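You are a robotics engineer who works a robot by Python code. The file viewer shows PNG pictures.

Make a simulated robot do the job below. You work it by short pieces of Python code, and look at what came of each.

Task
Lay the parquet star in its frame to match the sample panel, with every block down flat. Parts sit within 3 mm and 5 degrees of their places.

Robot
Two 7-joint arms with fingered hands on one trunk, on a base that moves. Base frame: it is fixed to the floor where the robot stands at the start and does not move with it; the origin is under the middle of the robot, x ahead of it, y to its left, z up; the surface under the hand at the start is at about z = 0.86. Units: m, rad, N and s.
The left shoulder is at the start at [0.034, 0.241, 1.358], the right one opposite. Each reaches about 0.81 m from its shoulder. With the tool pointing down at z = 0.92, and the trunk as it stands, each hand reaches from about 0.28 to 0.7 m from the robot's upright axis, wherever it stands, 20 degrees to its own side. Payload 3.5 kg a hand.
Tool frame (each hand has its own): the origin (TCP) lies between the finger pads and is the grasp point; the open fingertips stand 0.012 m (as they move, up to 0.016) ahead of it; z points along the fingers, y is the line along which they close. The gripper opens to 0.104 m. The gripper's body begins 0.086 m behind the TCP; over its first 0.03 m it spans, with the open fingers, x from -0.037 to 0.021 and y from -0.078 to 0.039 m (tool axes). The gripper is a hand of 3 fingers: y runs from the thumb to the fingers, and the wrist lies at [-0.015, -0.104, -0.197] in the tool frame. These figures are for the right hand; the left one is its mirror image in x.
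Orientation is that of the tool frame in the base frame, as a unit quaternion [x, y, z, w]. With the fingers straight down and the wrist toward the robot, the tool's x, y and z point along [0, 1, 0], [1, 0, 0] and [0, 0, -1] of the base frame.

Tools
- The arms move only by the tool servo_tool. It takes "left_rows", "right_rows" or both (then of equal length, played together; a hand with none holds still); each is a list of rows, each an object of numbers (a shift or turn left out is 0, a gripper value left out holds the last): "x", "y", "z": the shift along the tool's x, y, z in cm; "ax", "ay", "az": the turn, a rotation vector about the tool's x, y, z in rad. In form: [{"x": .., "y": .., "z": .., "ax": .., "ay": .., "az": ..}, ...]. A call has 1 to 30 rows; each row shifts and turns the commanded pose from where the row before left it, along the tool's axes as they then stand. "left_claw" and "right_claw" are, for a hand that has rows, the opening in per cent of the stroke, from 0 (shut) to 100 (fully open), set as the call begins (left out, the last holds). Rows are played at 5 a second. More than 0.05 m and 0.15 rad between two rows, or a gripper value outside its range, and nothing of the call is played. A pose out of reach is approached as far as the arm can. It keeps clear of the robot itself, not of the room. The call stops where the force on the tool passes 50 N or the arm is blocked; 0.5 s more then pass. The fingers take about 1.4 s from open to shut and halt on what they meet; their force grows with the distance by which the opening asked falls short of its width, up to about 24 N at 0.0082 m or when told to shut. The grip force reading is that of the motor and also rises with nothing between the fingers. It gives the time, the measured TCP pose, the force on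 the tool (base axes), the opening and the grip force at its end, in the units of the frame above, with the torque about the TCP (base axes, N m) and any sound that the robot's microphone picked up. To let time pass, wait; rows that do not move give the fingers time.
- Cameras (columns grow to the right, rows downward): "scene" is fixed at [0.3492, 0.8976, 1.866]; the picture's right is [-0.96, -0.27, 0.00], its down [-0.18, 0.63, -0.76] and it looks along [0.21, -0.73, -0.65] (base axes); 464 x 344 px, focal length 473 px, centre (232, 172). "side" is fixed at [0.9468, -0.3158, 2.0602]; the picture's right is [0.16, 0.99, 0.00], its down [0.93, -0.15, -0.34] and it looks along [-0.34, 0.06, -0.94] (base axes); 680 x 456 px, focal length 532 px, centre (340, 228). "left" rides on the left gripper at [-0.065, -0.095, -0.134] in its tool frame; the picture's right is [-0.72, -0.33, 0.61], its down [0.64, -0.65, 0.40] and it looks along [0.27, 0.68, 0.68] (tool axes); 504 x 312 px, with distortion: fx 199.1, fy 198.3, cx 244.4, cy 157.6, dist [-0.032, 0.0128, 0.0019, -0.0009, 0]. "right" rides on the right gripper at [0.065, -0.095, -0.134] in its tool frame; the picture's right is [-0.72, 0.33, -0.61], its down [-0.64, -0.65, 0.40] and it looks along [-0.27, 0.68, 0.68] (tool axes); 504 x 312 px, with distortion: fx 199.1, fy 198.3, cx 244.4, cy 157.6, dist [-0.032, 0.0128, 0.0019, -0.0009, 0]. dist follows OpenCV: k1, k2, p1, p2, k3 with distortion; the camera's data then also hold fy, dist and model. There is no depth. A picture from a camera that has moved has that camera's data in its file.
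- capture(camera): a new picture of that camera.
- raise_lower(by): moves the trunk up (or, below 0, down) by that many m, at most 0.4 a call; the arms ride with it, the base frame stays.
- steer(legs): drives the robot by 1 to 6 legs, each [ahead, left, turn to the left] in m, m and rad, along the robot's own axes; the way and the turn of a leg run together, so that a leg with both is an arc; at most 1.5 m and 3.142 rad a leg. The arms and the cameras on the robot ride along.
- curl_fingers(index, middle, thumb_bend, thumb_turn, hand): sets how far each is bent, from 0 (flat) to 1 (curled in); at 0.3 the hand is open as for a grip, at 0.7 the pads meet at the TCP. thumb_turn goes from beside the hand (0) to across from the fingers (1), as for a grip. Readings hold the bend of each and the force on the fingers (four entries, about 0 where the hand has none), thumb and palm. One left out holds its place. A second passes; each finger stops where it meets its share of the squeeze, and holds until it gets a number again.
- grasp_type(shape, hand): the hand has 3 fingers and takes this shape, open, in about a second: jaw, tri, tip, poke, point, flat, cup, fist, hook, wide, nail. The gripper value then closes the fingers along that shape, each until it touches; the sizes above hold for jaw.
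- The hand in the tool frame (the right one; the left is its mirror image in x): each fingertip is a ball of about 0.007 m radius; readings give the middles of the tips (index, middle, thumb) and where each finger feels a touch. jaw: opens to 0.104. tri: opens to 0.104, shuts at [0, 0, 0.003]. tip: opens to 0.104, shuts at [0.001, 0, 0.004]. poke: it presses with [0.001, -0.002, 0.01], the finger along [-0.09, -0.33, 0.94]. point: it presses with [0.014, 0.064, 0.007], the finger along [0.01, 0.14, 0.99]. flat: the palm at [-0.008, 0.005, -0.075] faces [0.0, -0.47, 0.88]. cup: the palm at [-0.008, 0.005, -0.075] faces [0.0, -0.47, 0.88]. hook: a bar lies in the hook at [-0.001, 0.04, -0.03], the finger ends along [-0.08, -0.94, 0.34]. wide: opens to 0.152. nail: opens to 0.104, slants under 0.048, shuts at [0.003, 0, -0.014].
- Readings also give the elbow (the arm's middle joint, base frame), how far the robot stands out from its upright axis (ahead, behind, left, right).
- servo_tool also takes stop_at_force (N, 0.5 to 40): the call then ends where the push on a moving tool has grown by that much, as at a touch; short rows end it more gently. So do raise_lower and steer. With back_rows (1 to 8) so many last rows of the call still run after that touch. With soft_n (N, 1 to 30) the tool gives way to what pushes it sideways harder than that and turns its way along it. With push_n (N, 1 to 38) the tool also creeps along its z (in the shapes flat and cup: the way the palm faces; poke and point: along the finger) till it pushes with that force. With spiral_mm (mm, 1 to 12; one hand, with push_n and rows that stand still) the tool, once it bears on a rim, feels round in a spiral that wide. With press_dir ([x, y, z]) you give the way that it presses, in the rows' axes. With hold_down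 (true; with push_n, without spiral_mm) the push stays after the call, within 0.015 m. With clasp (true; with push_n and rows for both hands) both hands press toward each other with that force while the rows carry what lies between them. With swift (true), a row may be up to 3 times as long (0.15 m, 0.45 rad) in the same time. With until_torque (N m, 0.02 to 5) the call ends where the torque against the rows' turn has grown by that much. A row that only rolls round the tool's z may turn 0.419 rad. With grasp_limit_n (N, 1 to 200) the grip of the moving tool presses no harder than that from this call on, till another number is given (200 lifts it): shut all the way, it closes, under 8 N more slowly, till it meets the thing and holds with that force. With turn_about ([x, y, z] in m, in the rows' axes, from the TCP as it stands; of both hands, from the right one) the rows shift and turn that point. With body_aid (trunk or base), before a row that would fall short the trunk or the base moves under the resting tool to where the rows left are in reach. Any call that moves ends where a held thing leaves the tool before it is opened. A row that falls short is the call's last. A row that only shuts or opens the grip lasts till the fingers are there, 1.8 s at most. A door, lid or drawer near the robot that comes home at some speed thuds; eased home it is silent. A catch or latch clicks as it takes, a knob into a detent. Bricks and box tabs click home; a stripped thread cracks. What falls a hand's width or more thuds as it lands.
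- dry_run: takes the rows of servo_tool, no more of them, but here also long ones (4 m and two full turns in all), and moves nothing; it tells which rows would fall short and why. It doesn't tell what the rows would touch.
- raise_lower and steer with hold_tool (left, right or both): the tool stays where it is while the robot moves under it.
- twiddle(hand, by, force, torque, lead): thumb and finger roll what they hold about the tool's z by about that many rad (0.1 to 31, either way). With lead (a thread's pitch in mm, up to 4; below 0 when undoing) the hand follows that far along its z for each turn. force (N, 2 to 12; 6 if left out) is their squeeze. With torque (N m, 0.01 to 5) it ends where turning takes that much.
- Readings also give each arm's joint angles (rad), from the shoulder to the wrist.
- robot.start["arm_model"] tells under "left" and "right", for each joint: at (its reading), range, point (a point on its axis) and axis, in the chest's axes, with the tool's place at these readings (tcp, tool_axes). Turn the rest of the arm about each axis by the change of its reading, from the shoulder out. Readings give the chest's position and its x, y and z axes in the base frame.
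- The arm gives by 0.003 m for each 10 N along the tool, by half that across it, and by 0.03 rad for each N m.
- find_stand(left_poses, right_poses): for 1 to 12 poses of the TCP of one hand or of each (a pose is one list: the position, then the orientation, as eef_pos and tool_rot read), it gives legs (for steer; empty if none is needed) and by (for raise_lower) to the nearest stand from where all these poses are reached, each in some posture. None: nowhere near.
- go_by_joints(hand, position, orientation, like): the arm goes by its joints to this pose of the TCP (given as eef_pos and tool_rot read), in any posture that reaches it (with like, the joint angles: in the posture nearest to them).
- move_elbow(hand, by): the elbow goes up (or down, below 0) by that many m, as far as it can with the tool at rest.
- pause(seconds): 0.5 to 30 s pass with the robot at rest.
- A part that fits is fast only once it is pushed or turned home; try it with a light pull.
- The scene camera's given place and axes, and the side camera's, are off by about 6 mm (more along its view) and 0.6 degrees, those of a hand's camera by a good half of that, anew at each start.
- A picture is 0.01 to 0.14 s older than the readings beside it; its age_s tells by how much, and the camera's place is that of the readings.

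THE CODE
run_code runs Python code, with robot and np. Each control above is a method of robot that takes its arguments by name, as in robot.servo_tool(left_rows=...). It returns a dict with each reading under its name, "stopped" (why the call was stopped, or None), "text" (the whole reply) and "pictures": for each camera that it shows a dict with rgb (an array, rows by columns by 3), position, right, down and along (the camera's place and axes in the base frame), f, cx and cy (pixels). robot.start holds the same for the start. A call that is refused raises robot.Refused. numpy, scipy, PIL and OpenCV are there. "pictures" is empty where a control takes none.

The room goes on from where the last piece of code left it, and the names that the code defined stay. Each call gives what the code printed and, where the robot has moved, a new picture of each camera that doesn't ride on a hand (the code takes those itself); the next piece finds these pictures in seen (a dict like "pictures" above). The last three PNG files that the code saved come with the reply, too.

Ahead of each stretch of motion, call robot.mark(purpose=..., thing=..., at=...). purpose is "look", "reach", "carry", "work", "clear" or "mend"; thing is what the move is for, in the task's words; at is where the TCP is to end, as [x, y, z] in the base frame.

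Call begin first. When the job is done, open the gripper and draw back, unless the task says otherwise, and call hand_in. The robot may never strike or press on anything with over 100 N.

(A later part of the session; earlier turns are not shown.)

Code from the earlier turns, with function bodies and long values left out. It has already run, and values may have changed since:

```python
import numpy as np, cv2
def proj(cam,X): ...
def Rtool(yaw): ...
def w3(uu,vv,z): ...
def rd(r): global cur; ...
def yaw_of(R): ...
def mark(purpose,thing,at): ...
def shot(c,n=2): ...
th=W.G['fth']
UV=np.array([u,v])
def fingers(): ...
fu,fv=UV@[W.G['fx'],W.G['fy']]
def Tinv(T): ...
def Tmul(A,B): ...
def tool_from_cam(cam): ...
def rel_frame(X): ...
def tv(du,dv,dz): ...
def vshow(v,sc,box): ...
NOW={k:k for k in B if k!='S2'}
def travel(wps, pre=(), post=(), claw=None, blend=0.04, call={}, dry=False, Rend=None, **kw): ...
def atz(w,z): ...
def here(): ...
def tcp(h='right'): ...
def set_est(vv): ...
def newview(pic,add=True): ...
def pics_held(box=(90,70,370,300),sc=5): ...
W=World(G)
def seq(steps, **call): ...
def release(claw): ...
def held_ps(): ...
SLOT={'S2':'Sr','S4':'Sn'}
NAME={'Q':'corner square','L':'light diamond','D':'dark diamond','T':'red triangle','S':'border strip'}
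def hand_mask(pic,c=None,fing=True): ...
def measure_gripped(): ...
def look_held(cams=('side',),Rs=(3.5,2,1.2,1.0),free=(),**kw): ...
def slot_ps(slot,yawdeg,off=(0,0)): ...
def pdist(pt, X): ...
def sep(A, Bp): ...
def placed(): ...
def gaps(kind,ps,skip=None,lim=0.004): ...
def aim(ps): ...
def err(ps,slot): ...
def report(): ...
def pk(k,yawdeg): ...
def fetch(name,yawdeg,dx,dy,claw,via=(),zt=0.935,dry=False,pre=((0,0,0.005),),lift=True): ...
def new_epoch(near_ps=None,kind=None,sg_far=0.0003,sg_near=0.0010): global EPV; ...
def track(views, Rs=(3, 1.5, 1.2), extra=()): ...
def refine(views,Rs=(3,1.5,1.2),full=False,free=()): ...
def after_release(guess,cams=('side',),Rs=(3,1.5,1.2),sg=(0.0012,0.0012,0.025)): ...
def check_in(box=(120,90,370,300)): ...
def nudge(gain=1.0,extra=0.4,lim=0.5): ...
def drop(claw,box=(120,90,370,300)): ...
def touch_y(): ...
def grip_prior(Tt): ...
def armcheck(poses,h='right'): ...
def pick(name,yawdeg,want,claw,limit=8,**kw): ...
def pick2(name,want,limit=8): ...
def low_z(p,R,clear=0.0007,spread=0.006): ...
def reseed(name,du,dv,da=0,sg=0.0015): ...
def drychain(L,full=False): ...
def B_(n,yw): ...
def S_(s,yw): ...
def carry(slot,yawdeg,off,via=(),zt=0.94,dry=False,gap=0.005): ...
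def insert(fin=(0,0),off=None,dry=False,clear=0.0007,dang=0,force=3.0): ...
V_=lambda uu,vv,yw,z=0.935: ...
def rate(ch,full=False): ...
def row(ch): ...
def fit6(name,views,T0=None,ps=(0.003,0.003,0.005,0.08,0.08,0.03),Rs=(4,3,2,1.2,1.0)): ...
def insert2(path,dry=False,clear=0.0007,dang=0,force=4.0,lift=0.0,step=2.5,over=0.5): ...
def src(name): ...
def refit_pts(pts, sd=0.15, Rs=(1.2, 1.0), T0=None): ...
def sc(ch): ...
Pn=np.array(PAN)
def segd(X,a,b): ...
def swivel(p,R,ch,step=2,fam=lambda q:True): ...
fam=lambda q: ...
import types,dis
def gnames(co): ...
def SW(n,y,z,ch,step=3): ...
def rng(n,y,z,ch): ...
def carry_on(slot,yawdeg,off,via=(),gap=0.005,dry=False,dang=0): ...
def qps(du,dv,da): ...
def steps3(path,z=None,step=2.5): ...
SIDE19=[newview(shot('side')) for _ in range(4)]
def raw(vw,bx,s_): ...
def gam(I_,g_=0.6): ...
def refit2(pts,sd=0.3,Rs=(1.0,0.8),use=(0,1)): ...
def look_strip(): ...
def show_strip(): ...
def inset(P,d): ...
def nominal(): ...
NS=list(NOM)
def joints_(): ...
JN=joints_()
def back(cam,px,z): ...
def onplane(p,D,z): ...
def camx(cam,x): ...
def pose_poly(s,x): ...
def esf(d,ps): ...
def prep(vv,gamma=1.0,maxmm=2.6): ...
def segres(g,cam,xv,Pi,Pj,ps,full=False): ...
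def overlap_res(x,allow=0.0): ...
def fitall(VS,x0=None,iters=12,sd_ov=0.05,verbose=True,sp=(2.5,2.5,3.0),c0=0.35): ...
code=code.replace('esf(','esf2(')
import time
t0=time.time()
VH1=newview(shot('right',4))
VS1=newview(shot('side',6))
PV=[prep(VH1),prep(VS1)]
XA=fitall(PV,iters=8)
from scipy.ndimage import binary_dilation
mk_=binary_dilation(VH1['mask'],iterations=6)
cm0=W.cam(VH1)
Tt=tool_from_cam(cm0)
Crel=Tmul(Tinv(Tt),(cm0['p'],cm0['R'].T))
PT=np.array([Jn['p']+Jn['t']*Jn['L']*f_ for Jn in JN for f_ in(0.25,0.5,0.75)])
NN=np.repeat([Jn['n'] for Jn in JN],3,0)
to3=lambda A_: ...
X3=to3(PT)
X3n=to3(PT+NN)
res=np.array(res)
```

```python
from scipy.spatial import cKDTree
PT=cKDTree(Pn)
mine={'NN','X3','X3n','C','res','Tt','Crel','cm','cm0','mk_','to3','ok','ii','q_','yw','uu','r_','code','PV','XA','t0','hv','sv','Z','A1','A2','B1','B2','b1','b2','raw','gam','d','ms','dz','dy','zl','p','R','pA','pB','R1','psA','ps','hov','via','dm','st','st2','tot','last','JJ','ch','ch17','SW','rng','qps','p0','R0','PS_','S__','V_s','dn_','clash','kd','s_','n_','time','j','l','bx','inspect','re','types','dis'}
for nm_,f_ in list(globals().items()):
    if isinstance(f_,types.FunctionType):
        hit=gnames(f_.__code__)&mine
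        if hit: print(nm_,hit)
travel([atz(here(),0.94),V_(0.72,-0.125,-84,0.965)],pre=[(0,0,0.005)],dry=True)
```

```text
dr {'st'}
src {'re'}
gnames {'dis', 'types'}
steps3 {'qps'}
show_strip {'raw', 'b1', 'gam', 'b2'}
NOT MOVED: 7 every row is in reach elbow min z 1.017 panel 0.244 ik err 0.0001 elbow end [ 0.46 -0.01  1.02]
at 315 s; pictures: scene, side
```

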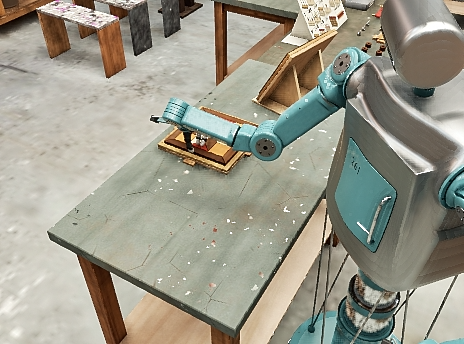

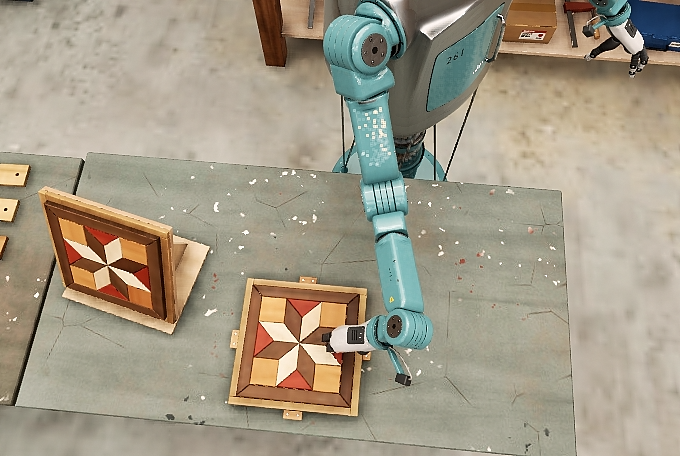

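```python
mark('clear','parquet star',w3(0.72,-0.125,0.965))
r=travel([atz(here(),0.94),V_(0.72,-0.125,-84,0.965)],pre=[(0,0,0.005)],claw=45)
VH2=newview(shot('right',4)); refine([VH2],full=False); VS2=newview(shot('side',6)); VC2=newview(shot('scene',6))
raw(VH2,(0,0,400,312),4).save('a.png'); raw(VS2,(225,268,380,425),7).save('b.png')
```

```text
t=316.6 stop=None uv=[ 0.7192 -0.1243] z=0.9661 yaw=-84.08 tilt=[-0.21  0.25] F=[-0.6, 0.0, -0.7] gap=0.0456 gf=0.1 elbow=[ 0.457 -0.028  1.011] q=[ 0.36 -0.    0.72  2.03 -0.97 -2.02  1.05]
   rows 7 miss mm [-0.62  0.85  1.1 ] yaw deg -0.08
   views [('right', 248, 0.17, [0.5, -0.2, 0.6, -3.2, -4.5, 0.7])]
at 317 s; pictures: scene, side, a.png, b.png
```

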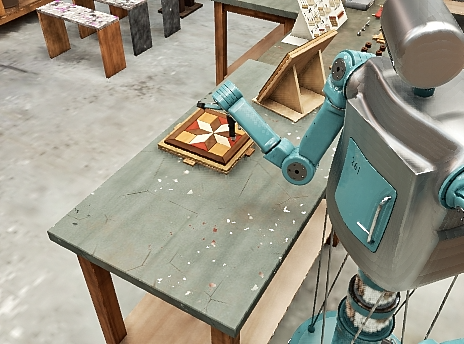

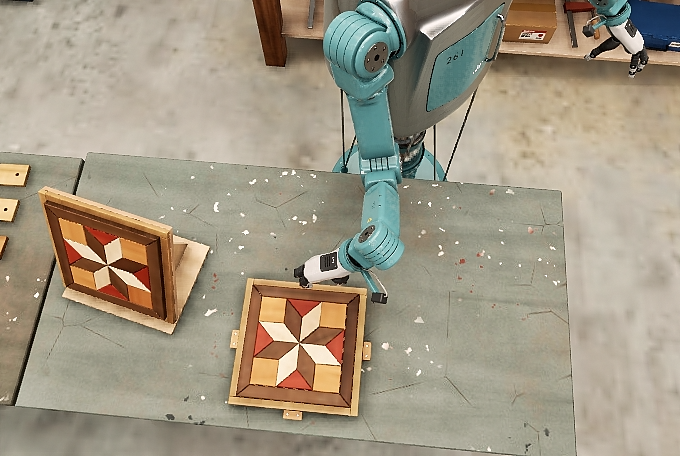

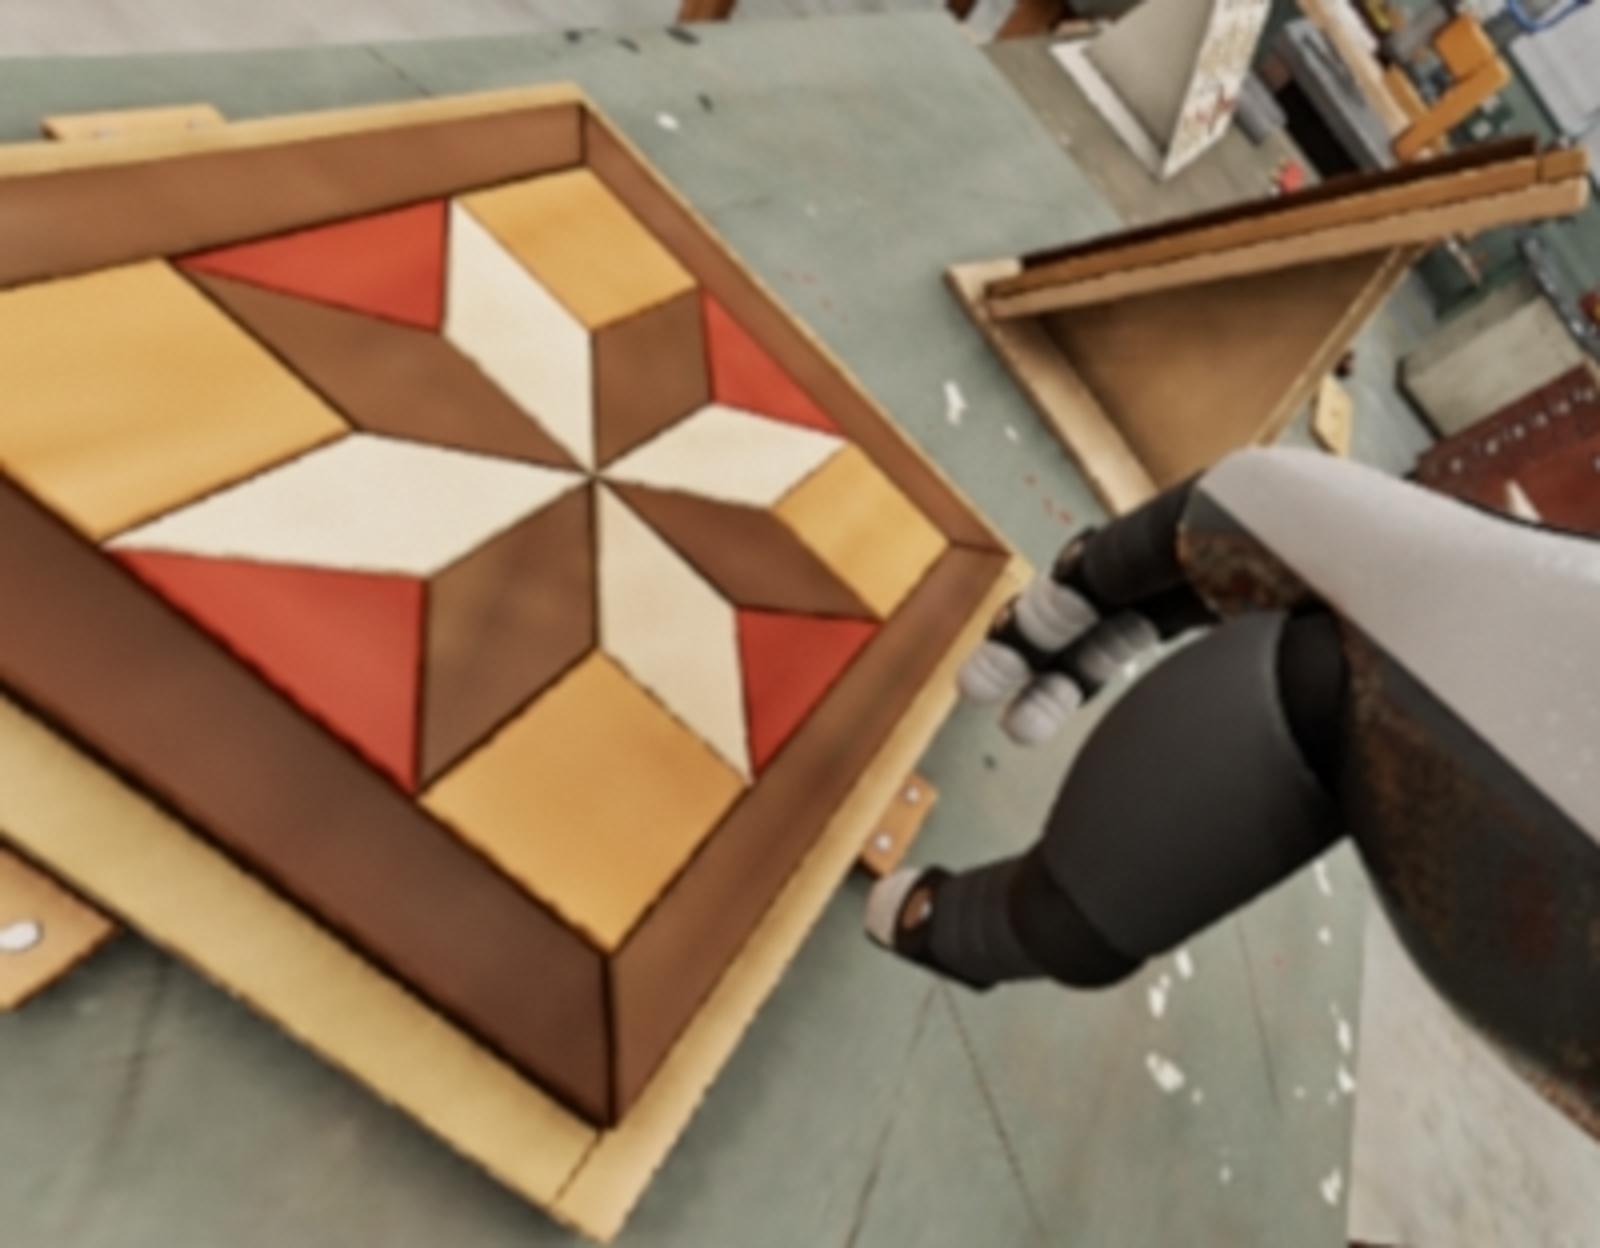

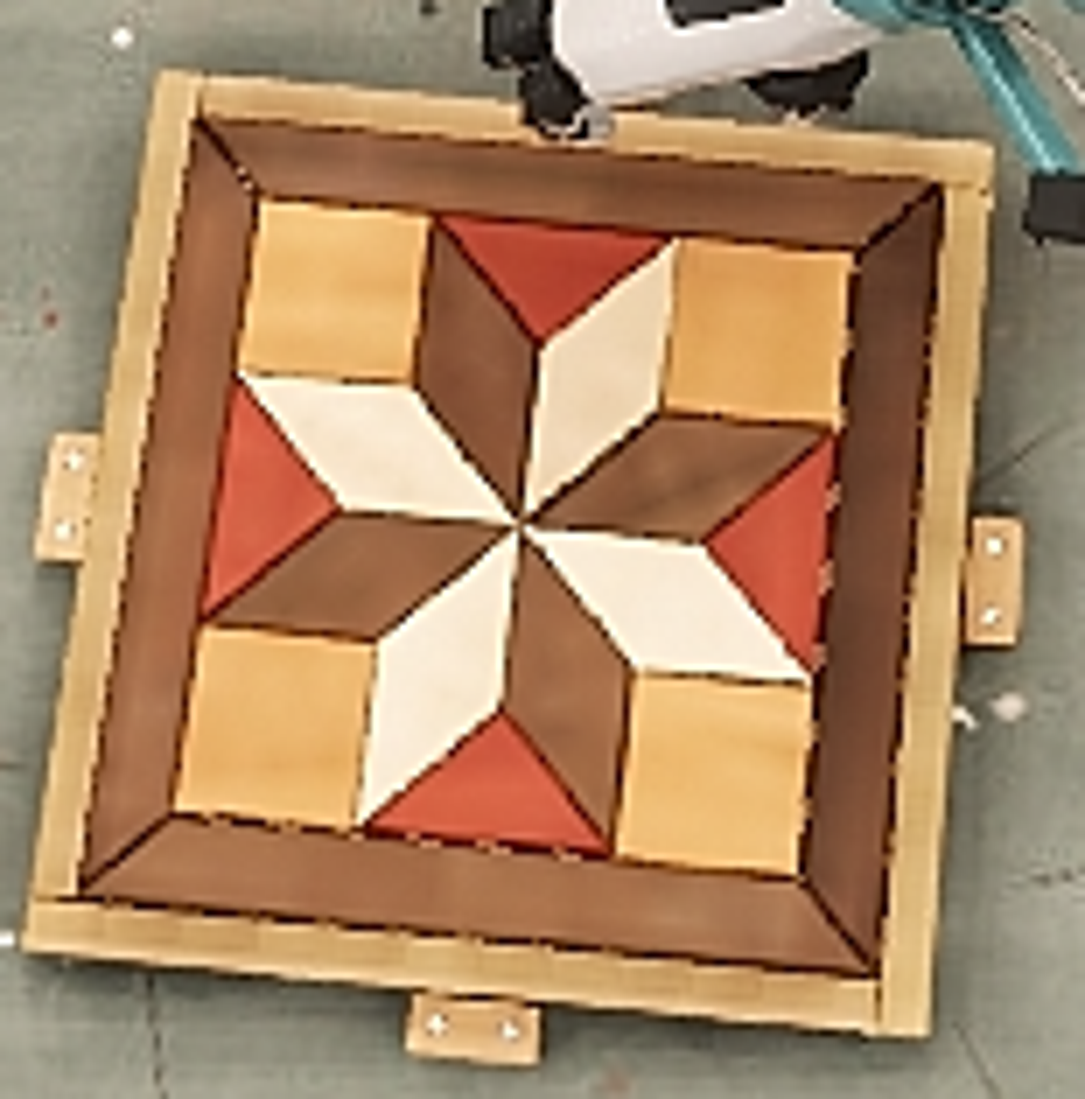

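```python
PV=[prep(VH1),prep(VH2),prep(VS2)]; PV[2]['w']=0.5
XB=fitall(PV,x0=XA,iters=8)
print('hand only'); XC=fitall(PV[:2],x0=XB,iters=6)
raw(VS2,(30,175,215,340),7).save('a.png')
```

```text
right 50 rms 6.3 [-1.13, 0.43, 1.52, 3.23, -2.35, 0.85, 0.12, 0.26, -0.16, 0.09]
right 86 rms 6.3 [-1.32, -1.09, 0.24, 4.16, -1.19, 3.31, 0.12, 0.21, -0.18, -0.08]
side 69 rms 16.8 [1.08, 0.87, -2.04, 0.01, -0.01, 0.56, 0.17, 0.22, -0.33, -0.43]
  Sf [ 0.19 -1.03 -0.23] |1.05| sd [0.08 0.11 0.04]
  Tf [-1.08 -0.92 -0.03] |1.41| sd [0.06 0.07 0.08]
  Sl [ 0.3  -0.02 -0.16] |0.30| sd [0.12 0.06 0.05]
  Tl [ 0.17 -0.93  0.  ] |0.94| sd [0.06 0.05 0.07]
  Sn [-0.7  -0.59  0.03] |0.91| sd [0.08 0.12 0.05]
  Tn [-0.21 -0.72 -0.11] |0.75| sd [0.07 0.1  0.11]
  Sr [-1.03 -0.74  0.  ] |1.27| sd [0.32 0.08 0.07]
  Tr [-0.78 -0.62  0.13] |0.99| sd [0.11 0.07 0.12]
 Qfl [ 0.23 -0.92 -0.02] |0.95| sd [0.05 0.05 0.05]
 Qnl [-0.23 -0.9   0.27] |0.93| sd [0.05 0.05 0.07]
 Qnr [-0.26 -0.84  0.34] |0.87| sd [0.07 0.07 0.12]
 Qfr [-1.24 -0.37 -0.27] |1.30| sd [0.07 0.07 0.1 ]
  d0 [-1.79 -1.5  -0.11] |2.34| sd [0.1  0.06 0.1 ]
  d1 [-0.34 -0.56 -0.11] |0.65| sd [0.04 0.05 0.04]
  d2 [ 0.38 -1.98 -0.23] |2.02| sd [0.07 0.09 0.1 ]
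  d3 [-0.74 -1.   -0.42] |1.24| sd [0.07 0.04 0.05]
  d4 [ 0.18 -1.1  -0.02] |1.11| sd [0.18 0.12 0.19]
  d5 [-0.36 -0.74 -0.03] |0.82| sd [0.06 0.08 0.06]
  d6 [-0.97  0.03 -0.04] |0.97| sd [0.09 0.15 0.15]
  d7 [-1.01 -0.74  0.03] |1.26| sd [0.07 0.05 0.05]
worst overlap -0.18 last step 0.04
hand only
right 50 rms 6.1 [-1.02, 0.35, 1.46, 3.43, -1.8, 0.89, 0.13, 0.29, -0.18, 0.08]
right 86 rms 6.2 [-1.32, -1.2, 0.28, 4.43, -1.2, 3.59, 0.13, 0.23, -0.19, -0.11]
  Sf [ 0.27 -1.07 -0.2 ] |1.10| sd [0.1  0.14 0.05]
  Tf [-1.07 -1.07 -0.01] |1.51| sd [0.08 0.1  0.09]
  Sl [ 0.4   0.04 -0.13] |0.40| sd [0.13 0.08 0.06]
  Tl [ 0.2  -1.    0.01] |1.02| sd [0.07 0.06 0.07]
  Sn [-0.68 -0.69  0.03] |0.97| sd [0.11 0.13 0.06]
  Tn [-0.21 -0.9  -0.04] |0.92| sd [0.1  0.12 0.14]
  Sr [-1.03 -0.71  0.  ] |1.25| sd [0.51 0.15 0.11]
  Tr [-0.59 -0.63  0.07] |0.86| sd [0.15 0.12 0.15]
 Qfl [ 0.28 -0.95 -0.02] |0.99| sd [0.07 0.06 0.06]
 Qnl [-0.22 -0.99  0.3 ] |1.01| sd [0.07 0.06 0.08]
 Qnr [-0.18 -0.95  0.35] |0.96| sd [0.11 0.12 0.15]
 Qfr [-1.19 -0.35 -0.18] |1.24| sd [0.1  0.12 0.12]
  d0 [-1.68 -1.51 -0.15] |2.26| sd [0.12 0.08 0.11]
  d1 [-0.3  -0.6  -0.11] |0.67| sd [0.06 0.06 0.04]
  d2 [ 0.42 -2.12 -0.24] |2.16| sd [0.09 0.1  0.11]
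  d3 [-0.66 -1.1  -0.39] |1.28| sd [0.09 0.05 0.06]
  d4 [ 0.01 -1.38  0.01] |1.38| sd [0.24 0.17 0.24]
  d5 [-0.26 -0.75 -0.02] |0.80| sd [0.09 0.1  0.07]
  d6 [-0.87 -0.03 -0.01] |0.87| sd [0.12 0.19 0.18]
  d7 [-1.01 -0.74  0.02] |1.25| sd [0.09 0.08 0.06]
worst overlap -0.20 last step 0.23
at 317 s; pictures: a.png
```

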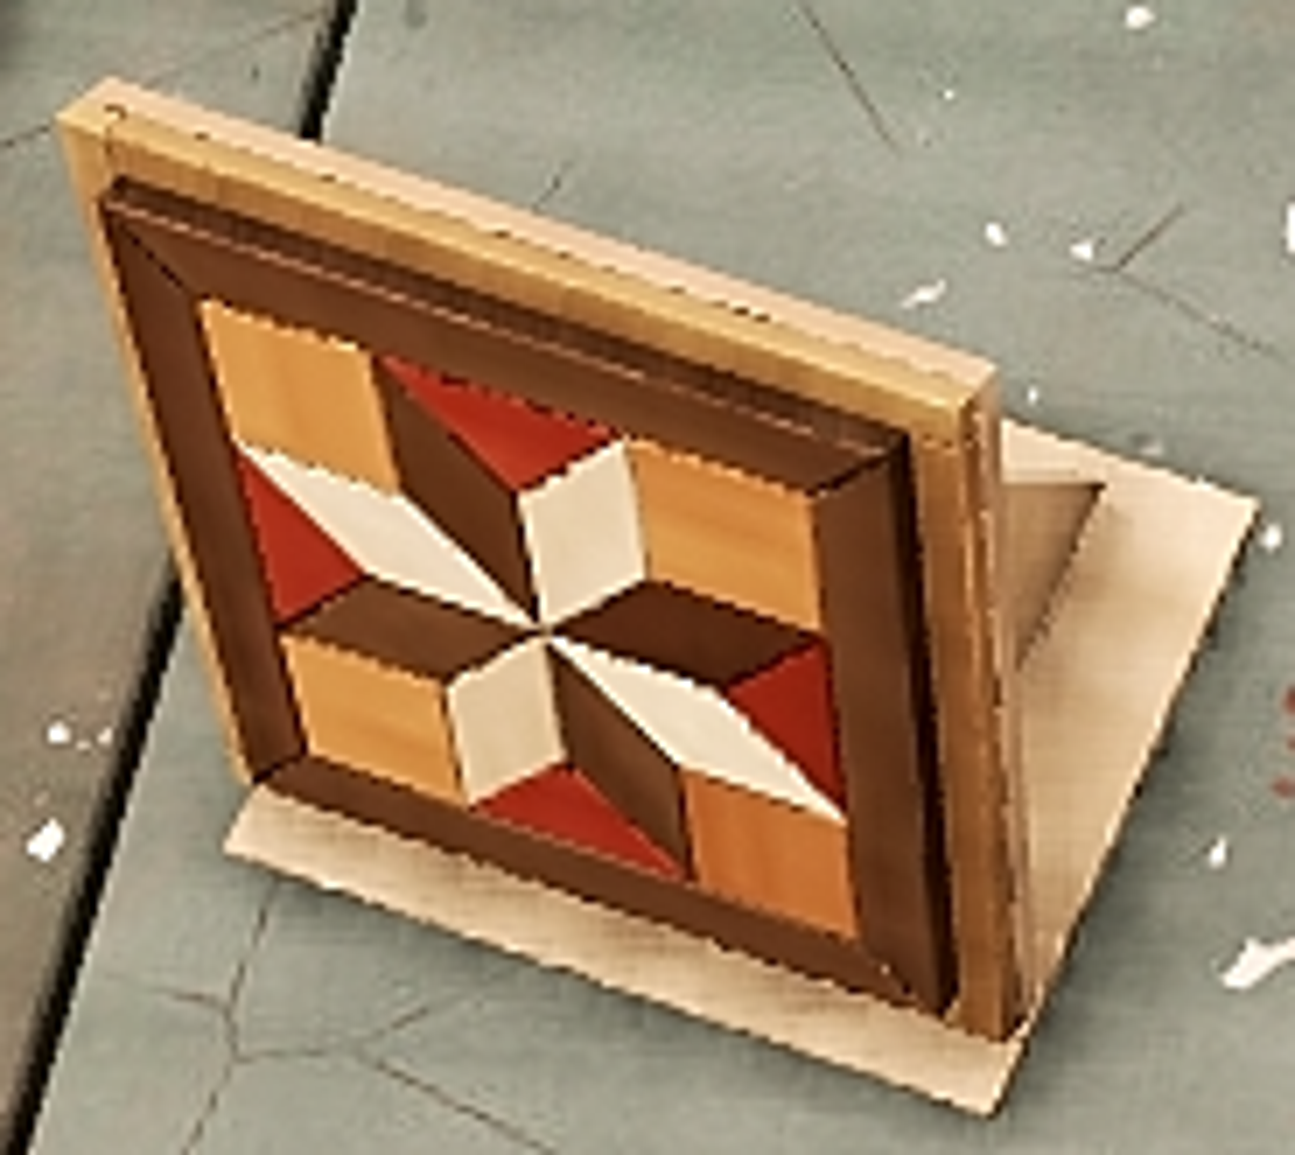

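```python
def segres(g,cam,xv,Pi,Pj,ps,full=False):
    p,Rr=camx(cam,xv); X=onplane(p,g['D']@Rr.T,g['z']); ps=(ps[0]*np.exp(xv[8]),)+tuple(ps[1:])
    if g['q'] is None:
        E1=esf2(-(X@g['n']-g['Fo']-xv[9])/g['m'],ps); w1,w2=E1,1-E1
    else:
        Jn=JN[g['q']]; w=[]
        for P,e in((Pi,Jn['a']),(Pj,Jn['b'])):
            t=P[(e+1)%len(P)]-P[e]; n=np.array([t[1],-t[0]])/np.linalg.norm(t); w.append(esf2(-((X-P[e])@n+xv[6])/g['m'],ps))
        G=1-w[0]-w[1]; f=0.5
        if MODE['far']:
            Dm=g['D'].mean(0); sl=(UV@Dm[:2])@Jn['n']/-Dm[2]; f=0.5+0.5*np.tanh(sl/0.15)
        w1,w2=w[0]+G*xv[7]*(1-f),w[1]+G*xv[7]*f
    A=np.c_[w1,w2,w1*g['t'],w2*g['t']]; gm=MODE['gamma']
    if gm==1: c=np.linalg.solve(A.T@A+np.diag([1e-6,1e-6,1e-2,1e-2]),A.T@g['I']); r=A@c-g['I']; M=A@c
    else:
        I=np.maximum(g['I'],3)/255; Y=I**gm; wt=1/(gm*I**(gm-1)); M=np.zeros_like(I)
        for ch_ in range(3):
            Aw=A*wt[:,ch_:ch_+1]; c=np.linalg.solve(Aw.T@Aw+np.diag([1e-6,1e-6,1e-2,1e-2]),Aw.T@(Y[:,ch_]*wt[:,ch_])); M[:,ch_]=255*np.maximum(A@c,1e-5)**(1/gm)
        r=M-g['I']
    return (r,M) if full else r.ravel()
import io,contextlib
def summary(x,VS):
    nb=60; print('   rms',[round(float(np.sqrt(np.mean([g['rms']**2 for g in V_['seg'] if g['q'] is not None]))),2) for V_ in VS],'c,k',[x[nb+10*j+6:nb+10*j+9].round(2).tolist() for j in range(len(VS))])
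    print('   ',' '.join('%s(%.1f,%.1f)'%(s,x[3*j],x[3*j+1]) for j,s in enumerate(NS)),' max %.2f'%np.hypot(x[0:60:3],x[1:60:3]).max(),'maxrot %.2f'%np.abs(x[2:60:3]).max())
RES={}
for gm,far in [(1,0),(1,1),(1.5,1),(2.2,1),(2.2,0)]:
    MODE=dict(gamma=gm,far=far); xx=fitall(PV[:2],x0=XC,iters=7,verbose=False); RES[gm,far]=xx; print(gm,far); summary(xx,PV[:2])
```

```text
1 0
   rms [6.58, 6.77] c,k [[0.13, 0.29, -0.17], [0.13, 0.23, -0.19]]
    Sf(0.3,-1.1) Tf(-1.0,-1.1) Sl(0.4,0.0) Tl(0.2,-1.0) Sn(-0.7,-0.7) Tn(-0.2,-0.9) Sr(-1.0,-0.7) Tr(-0.6,-0.6) Qfl(0.3,-0.9) Qnl(-0.2,-1.0) Qnr(-0.2,-1.0) Qfr(-1.2,-0.3) d0(-1.6,-1.5) d1(-0.3,-0.6) d2(0.4,-2.1) d3(-0.6,-1.1) d4(0.0,-1.4) d5(-0.3,-0.7) d6(-0.9,-0.0) d7(-1.0,-0.7)  max 2.18 maxrot 0.39
1 1
   rms [6.51, 6.59] c,k [[0.15, 0.33, -0.2], [0.16, 0.28, -0.21]]
    Sf(0.3,-1.1) Tf(-1.0,-1.2) Sl(0.6,0.3) Tl(0.2,-1.2) Sn(-0.7,-0.8) Tn(-0.2,-1.1) Sr(-1.0,-0.7) Tr(-0.7,-0.7) Qfl(0.3,-1.1) Qnl(-0.2,-1.2) Qnr(-0.2,-1.1) Qfr(-1.2,-0.4) d0(-1.7,-1.6) d1(-0.3,-0.7) d2(0.4,-2.3) d3(-0.7,-1.3) d4(-0.2,-1.7) d5(-0.2,-0.8) d6(-0.8,-0.2) d7(-1.0,-0.8)  max 2.33 maxrot 0.45
1.5 1
   rms [6.4, 6.66] c,k [[0.27, 0.18, -0.2], [0.26, 0.14, -0.22]]
    Sf(0.4,-1.1) Tf(-1.0,-1.4) Sl(0.6,0.4) Tl(0.4,-1.2) Sn(-0.7,-0.8) Tn(-0.2,-1.0) Sr(-1.0,-0.7) Tr(-0.8,-0.8) Qfl(0.4,-1.1) Qnl(-0.2,-1.2) Qnr(-0.2,-1.3) Qfr(-1.1,-0.5) d0(-1.5,-1.7) d1(-0.2,-0.8) d2(0.5,-2.2) d3(-0.7,-1.3) d4(-0.3,-1.9) d5(-0.2,-1.0) d6(-0.8,-0.4) d7(-1.0,-1.0)  max 2.26 maxrot 0.48
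2.2 1
   rms [6.62, 7.44] c,k [[0.45, 0.06, -0.22], [0.39, 0.02, -0.26]]
    Sf(0.5,-1.1) Tf(-1.0,-1.5) Sl(0.6,0.3) Tl(0.5,-1.2) Sn(-0.7,-0.7) Tn(-0.2,-0.9) Sr(-1.0,-0.7) Tr(-0.8,-0.9) Qfl(0.5,-1.0) Qnl(-0.2,-1.1) Qnr(-0.2,-1.4) Qfr(-1.2,-0.5) d0(-1.4,-1.8) d1(-0.1,-0.7) d2(0.6,-2.2) d3(-0.7,-1.2) d4(-0.2,-1.9) d5(-0.3,-1.1) d6(-0.8,-0.4) d7(-0.9,-1.0)  max 2.28 maxrot 0.49
2.2 0
   rms [6.67, 7.47] c,k [[0.44, 0.02, -0.19], [0.38, -0.02, -0.23]]
    Sf(0.5,-1.1) Tf(-1.0,-1.3) Sl(0.5,-0.0) Tl(0.5,-1.0) Sn(-0.7,-0.5) Tn(-0.2,-0.9) Sr(-0.9,-0.7) Tr(-0.8,-0.8) Qfl(0.4,-0.9) Qnl(-0.2,-1.0) Qnr(-0.2,-1.4) Qfr(-1.2,-0.4) d0(-1.3,-1.7) d1(-0.1,-0.6) d2(0.6,-2.0) d3(-0.6,-1.1) d4(-0.2,-1.9) d5(-0.2,-1.1) d6(-0.8,-0.4) d7(-0.8,-1.0)  max 2.17 maxrot 0.48
at 317 s; pictures: none, as the robot has not moved
```

```python
L_=[(j,x_['name'],round(x_['pic']['cur']['time'],1),'held' in x_) for j,x_ in enumerate(W.V) if 'cur' in x_['pic'] and x_['pic']['cur']['time']>259]
print([q_ for q_ in L_ if q_[1]=='right'])
def prep_wo(vw,absent):
    P_=prep(vw); P_['seg']=[g_ for g_ in P_['seg'] if g_['q'] is None or not({NS[JN[g_['q']]['i']],NS[JN[g_['q']]['j']]}&set(absent))]; return P_
def pick_(nm,t_): return [W.V[j] for j,n2,tt,h_ in L_ if n2==nm and abs(tt-t_)<0.25][-1]
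MODE=dict(gamma=1.3,far=1)
for t_,ab in [(264.2,['Tl','Qnl','Sl']),(281.9,['Qnl','Sl']),(299.9,['Sl'])]:
    vw=pick_('right',t_); P1_=[prep_wo(vw,ab)]
    if t_>299: P1_.append(prep_wo(SIDE19[0],ab)); P1_[1]['w']=0.5
    xx=fitall(P1_,iters=7,verbose=False); print(t_,[len(q_['seg']) for q_ in P1_]); summary(xx,P1_)
```

```text
[(144, 'right', 259.9, True), (145, 'right', 259.9, True), (147, 'right', 262.1, True), (148, 'right', 263.0, True), (149, 'right', 264.2, False), (151, 'right', 267.1, False), (153, 'right', 269.4, False), (154, 'right', 278.8, True), (155, 'right', 278.8, True), (157, 'right', 280.2, True), (158, 'right', 280.7, True), (159, 'right', 281.9, False), (161, 'right', 285.1, False), (163, 'right', 286.8, False), (164, 'right', 292.6, True), (165, 'right', 295.3, True), (166, 'right', 298.2, True), (167, 'right', 299.9, False), (169, 'right', 303.8, False), (171, 'right', 305.7, False), (176, 'right', 309.9, True), (177, 'right', 311.2, True), (178, 'right', 312.1, True), (179, 'right', 313.4, True), (180, 'right', 314.6, False), (182, 'right', 314.6, False), (184, 'right', 316.6, False)]
264.2 [57]
   rms [7.57] c,k [[0.21, 0.32, -0.2]]
    Sf(0.5,0.4) Tf(-1.4,0.2) Sl(0.4,0.6) Tl(-0.5,0.5) Sn(-0.6,0.0) Tn(-0.7,0.4) Sr(-0.3,-0.7) Tr(-1.6,-0.3) Qfl(0.0,1.2) Qnl(-0.8,0.8) Qnr(-0.5,-0.3) Qfr(-1.2,0.0) d0(-3.6,-0.6) d1(-0.9,1.0) d2(-1.7,-0.0) d3(-1.5,0.4) d4(-2.7,-0.8) d5(-0.5,0.1) d6(-1.2,-0.1) d7(-1.2,0.1)  max 3.60 maxrot 1.74
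281.9 [43]
   rms [6.29] c,k [[-0.02, -0.13, -0.13]]
    Sf(-0.2,-0.6) Tf(-1.2,-1.5) Sl(0.0,0.1) Tl(-0.3,0.6) Sn(-0.2,-0.0) Tn(-0.0,-0.0) Sr(-0.2,-0.6) Tr(-1.2,-0.8) Qfl(0.0,-1.0) Qnl(-0.6,-0.0) Qnr(-0.7,0.0) Qfr(-1.6,-1.2) d0(-2.3,-2.2) d1(-0.5,-0.1) d2(-0.7,-0.8) d3(-0.4,-0.4) d4(-0.1,0.2) d5(-1.3,-0.1) d6(-1.9,0.2) d7(-1.0,-1.6)  max 3.19 maxrot 0.95
299.9 [33, 67]
   rms [5.6, 21.52] c,k [[0.25, 0.28, -0.2], [0.26, 0.17, -0.34]]
    Sf(-0.0,0.9) Tf(-0.7,0.1) Sl(0.0,0.6) Tl(1.5,1.2) Sn(-0.6,-0.4) Tn(0.2,-0.1) Sr(-1.0,-0.7) Tr(-1.1,-0.8) Qfl(0.2,-0.4) Qnl(-0.1,0.9) Qnr(-0.4,-0.6) Qfr(-1.2,-0.2) d0(-1.4,-0.1) d1(-0.0,0.4) d2(0.6,-1.1) d3(-0.5,-0.4) d4(0.1,-1.2) d5(-0.6,-1.0) d6(-1.2,0.5) d7(-1.0,-0.5)  max 1.92 maxrot 1.50
at 317 s; pictures: none, as the robot has not moved
```

```python
MODE=dict(gamma=1.3,far=1)
XF=fitall(PV,x0=XB,iters=5,verbose=False); summary(XF,PV)
def adopt(x):
    for j,s_ in enumerate(NS):
        n_=[q for q,t_ in SLOT.items() if t_==s_ and q in NOW][0]; reseed(n_,*x[3*j:3*j+3],sg=0.0003)
new_epoch(); adopt(XF)
tgt=w3(fu-0.0198+0.0015,fv+0.0478-0.002,0.9068)
mark('mend',NAME['D'],tgt+tv(-0.0004,0.003,-0.003))
r=travel([np.r_[tgt[:2],0.925,th+np.radians(-84)],np.r_[tgt,th+np.radians(-84)]],claw=10,blend=0.02,ease_end=(0.15,0.4,0.75),call=dict(grasp_limit_n=4)); fingers()
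VD=newview(shot('right',3)); refine([VD],full=False); set_est(VD); print(rel_frame(tcp()[0][:2]),tcp()[0][2]); vshow(VD,6,(120,90,370,300)).save('a.png')
```

```text
rms [6.37, 6.45, 20.51] c,k [[0.19, 0.22, -0.2], [0.22, 0.19, -0.22], [0.27, 0.2, -0.35]]
    Sf(0.3,-1.1) Tf(-1.1,-1.2) Sl(0.6,0.4) Tl(0.3,-1.1) Sn(-0.8,-0.6) Tn(-0.3,-0.8) Sr(-0.9,-0.9) Tr(-1.0,-0.8) Qfl(0.3,-1.1) Qnl(-0.3,-1.0) Qnr(-0.4,-1.1) Qfr(-1.3,-0.5) d0(-2.0,-1.8) d1(-0.4,-0.7) d2(0.4,-2.2) d3(-0.8,-1.1) d4(-0.4,-1.8) d5(-0.4,-0.9) d6(-1.1,-0.1) d7(-1.1,-0.9)  max 2.66 maxrot 0.56
t=318.2 stop=None uv=[ 0.8244 -0.122 ] z=0.9069 yaw=-84.19 tilt=[0.01 0.11] F=[-0.5, -0.5, -0.1] gap=0.0146 gf=0.0 elbow=[ 0.523 -0.016  1.048] q=[ 0.56  0.14  0.8   1.44 -0.92 -1.74  1.28]
   rows 6 miss mm [0.19 0.15 0.1 ] yaw deg -0.19
    ['right_bend: [0.67, 0.65, 0.64, 1.0]', 'right_finger forces: [0.0, 0.1, 0.1, 0.0, 0.0, 0.0]', 'right_fingertips: [[0.0062, 0.0114, 0.0043], [-0.0112, 0.0155, 0.0032], [0.0004, -0.013, 0.0018]]']
   views [('right', 232, 0.17, [-0.5, 0.2, -0.4, -1.6, -3.4, -0.3])]
[-17.5744  46.0881] 0.9066702110432404
at 318 s; pictures: scene, side, a.png
```

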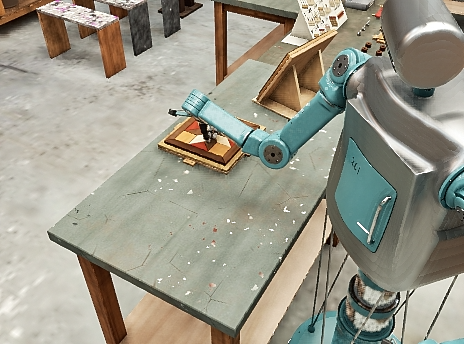

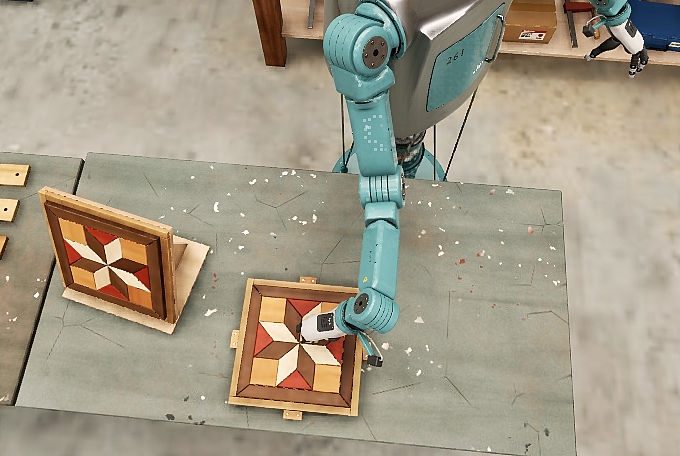

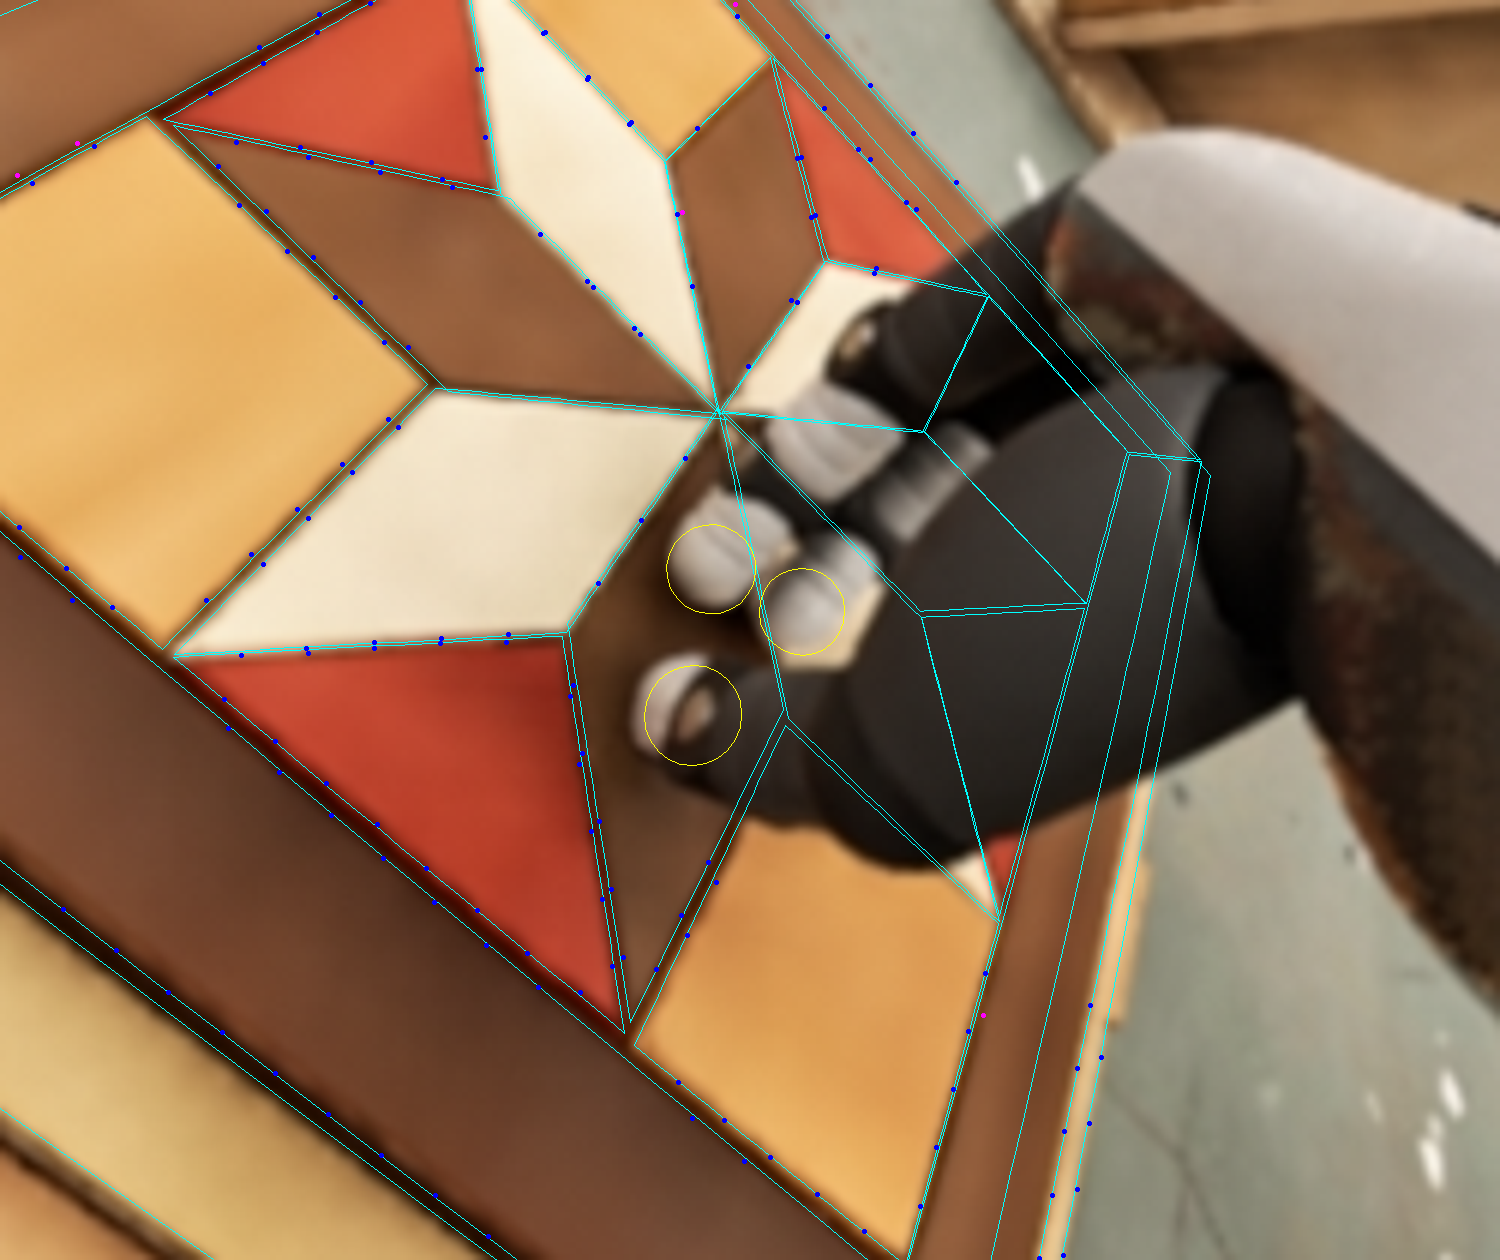

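```python
import inspect
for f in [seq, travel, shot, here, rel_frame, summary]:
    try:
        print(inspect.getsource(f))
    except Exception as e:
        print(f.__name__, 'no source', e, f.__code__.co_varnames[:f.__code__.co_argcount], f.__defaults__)
print(rel_frame(here()[0][:2]) if isinstance(here(),tuple) else here())
```

```text
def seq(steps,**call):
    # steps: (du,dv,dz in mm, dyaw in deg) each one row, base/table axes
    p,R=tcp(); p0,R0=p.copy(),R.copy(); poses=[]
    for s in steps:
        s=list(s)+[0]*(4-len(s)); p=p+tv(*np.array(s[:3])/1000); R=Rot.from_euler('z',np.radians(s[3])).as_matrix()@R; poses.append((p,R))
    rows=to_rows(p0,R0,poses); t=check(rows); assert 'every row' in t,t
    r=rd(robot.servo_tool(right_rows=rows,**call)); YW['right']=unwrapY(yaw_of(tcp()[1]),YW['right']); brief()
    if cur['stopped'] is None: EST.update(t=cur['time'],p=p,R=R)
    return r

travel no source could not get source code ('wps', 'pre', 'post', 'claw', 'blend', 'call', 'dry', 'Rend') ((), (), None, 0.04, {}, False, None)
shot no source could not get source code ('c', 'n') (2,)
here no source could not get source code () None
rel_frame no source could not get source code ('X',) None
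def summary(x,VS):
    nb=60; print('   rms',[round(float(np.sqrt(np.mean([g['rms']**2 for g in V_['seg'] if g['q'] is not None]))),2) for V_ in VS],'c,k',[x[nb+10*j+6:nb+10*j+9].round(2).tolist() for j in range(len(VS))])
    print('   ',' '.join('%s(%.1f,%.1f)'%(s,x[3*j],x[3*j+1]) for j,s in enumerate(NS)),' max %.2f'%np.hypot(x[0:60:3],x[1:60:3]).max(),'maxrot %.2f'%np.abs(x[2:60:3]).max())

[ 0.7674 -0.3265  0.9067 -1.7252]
at 318 s; pictures: none, as the robot has not moved
```

```python
p,R=tcp()
print(p, rel_frame(p[:2]), np.degrees(yaw_of(R)))
print({k:cur[k] for k in cur if k not in ('text','pictures')})
pic=shot('right',2)
from PIL import Image
im=Image.fromarray(pic['rgb'].astype(np.uint8)).resize((1512,936),Image.BICUBIC); im.save('/tmp/h0.png')
s=shot('side',2)
im=Image.fromarray(s['rgb'].astype(np.uint8)).resize((1360,912),Image.BICUBIC); im.save('/tmp/s0.png')
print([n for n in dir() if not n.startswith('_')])
```

```text
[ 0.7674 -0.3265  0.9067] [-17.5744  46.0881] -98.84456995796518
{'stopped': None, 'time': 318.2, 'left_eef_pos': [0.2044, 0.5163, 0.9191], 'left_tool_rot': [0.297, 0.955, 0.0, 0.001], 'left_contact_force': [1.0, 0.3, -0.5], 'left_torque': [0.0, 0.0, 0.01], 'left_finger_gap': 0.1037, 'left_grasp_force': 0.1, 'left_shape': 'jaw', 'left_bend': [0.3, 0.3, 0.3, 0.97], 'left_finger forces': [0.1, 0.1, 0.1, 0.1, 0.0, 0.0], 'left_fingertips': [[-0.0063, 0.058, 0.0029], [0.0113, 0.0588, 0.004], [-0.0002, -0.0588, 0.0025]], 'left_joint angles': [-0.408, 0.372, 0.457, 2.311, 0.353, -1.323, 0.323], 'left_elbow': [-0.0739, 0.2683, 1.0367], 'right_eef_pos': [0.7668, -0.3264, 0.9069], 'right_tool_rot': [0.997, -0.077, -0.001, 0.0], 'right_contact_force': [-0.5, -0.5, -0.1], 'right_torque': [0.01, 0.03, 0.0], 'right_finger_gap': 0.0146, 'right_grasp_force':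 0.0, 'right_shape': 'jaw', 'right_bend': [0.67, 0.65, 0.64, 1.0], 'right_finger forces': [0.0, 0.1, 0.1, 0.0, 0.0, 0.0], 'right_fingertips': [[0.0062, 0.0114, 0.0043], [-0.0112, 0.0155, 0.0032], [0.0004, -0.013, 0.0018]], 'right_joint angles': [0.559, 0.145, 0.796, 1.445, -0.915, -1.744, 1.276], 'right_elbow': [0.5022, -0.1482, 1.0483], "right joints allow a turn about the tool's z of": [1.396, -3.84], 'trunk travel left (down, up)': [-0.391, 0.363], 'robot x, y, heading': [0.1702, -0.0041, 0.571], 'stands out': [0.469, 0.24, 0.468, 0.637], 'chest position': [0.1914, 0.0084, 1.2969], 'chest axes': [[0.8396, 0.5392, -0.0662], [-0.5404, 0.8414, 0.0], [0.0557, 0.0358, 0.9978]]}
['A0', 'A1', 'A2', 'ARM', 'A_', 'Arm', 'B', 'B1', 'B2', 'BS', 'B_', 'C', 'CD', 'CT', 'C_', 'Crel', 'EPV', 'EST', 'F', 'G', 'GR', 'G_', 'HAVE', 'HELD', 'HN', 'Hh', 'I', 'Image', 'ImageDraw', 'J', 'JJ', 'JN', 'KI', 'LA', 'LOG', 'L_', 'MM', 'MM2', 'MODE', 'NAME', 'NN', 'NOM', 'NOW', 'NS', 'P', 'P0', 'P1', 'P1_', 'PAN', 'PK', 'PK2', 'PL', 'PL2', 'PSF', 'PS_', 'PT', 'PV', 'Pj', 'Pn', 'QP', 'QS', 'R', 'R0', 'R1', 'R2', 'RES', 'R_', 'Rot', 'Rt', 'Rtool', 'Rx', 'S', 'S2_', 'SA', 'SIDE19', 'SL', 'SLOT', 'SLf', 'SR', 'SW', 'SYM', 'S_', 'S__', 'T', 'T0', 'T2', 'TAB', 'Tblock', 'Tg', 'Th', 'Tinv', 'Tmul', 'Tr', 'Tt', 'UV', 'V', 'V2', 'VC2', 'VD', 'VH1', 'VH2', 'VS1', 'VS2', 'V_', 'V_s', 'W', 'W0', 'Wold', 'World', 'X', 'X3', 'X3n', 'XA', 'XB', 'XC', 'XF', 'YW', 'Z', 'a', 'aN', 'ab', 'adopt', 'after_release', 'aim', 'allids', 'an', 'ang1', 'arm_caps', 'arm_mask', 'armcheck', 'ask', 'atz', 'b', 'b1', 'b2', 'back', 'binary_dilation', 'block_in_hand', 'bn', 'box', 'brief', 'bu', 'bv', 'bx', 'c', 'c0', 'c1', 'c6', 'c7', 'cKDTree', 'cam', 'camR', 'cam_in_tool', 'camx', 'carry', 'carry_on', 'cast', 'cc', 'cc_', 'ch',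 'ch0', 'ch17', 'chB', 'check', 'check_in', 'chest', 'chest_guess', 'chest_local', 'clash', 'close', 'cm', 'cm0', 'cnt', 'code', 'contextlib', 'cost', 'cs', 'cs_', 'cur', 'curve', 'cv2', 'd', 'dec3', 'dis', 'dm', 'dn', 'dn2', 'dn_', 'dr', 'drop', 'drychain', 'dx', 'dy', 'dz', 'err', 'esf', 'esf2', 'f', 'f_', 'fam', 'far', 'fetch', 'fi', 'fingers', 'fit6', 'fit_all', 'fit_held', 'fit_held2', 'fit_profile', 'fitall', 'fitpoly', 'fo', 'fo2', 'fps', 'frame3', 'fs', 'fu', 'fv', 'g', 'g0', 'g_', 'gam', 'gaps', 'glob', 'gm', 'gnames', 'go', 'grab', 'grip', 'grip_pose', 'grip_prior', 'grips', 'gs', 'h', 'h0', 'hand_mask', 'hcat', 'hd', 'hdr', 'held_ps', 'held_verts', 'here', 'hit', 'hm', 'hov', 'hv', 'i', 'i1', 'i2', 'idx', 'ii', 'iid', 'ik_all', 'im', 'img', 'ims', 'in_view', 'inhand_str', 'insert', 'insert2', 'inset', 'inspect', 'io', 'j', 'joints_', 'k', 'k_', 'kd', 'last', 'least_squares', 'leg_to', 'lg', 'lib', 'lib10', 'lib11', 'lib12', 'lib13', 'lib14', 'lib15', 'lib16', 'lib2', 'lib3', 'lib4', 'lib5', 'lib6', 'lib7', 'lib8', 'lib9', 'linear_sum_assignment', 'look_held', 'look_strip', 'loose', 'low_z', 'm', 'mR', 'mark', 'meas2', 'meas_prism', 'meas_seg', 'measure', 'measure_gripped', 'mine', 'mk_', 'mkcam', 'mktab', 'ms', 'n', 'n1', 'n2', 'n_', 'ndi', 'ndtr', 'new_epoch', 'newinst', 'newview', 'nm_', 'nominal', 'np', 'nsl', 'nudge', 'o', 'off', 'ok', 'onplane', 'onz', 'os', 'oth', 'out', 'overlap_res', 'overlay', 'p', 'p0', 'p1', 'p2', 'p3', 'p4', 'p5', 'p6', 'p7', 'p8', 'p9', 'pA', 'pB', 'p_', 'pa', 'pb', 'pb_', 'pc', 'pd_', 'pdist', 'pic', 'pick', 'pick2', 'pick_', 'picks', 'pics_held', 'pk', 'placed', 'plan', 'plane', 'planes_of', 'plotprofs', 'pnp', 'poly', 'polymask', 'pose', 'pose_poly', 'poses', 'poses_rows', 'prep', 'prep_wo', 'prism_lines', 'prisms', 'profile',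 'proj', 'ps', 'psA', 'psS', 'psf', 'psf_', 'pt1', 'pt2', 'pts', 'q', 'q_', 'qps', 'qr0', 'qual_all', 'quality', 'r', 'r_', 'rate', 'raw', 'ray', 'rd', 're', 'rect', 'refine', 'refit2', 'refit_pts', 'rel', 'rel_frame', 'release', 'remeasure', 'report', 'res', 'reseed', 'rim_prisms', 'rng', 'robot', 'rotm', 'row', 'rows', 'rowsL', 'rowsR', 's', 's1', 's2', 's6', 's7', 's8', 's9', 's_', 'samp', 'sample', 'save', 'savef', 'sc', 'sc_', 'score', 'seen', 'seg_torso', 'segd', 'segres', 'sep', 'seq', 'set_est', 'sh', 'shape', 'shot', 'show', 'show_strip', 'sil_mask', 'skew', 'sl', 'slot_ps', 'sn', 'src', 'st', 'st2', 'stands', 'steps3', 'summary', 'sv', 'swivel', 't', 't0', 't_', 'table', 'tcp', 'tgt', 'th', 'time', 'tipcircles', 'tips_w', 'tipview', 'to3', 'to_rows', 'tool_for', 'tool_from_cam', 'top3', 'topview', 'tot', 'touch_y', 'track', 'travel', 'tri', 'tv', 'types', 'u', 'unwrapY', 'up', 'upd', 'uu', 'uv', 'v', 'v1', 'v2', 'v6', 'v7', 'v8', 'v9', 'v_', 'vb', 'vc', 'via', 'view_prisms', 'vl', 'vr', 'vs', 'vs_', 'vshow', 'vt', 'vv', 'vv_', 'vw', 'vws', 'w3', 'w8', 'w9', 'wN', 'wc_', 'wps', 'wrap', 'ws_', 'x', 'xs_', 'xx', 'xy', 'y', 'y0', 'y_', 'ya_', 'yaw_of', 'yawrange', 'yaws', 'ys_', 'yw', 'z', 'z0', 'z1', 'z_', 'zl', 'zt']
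at 318 s; pictures: h0.png, s0.png
```

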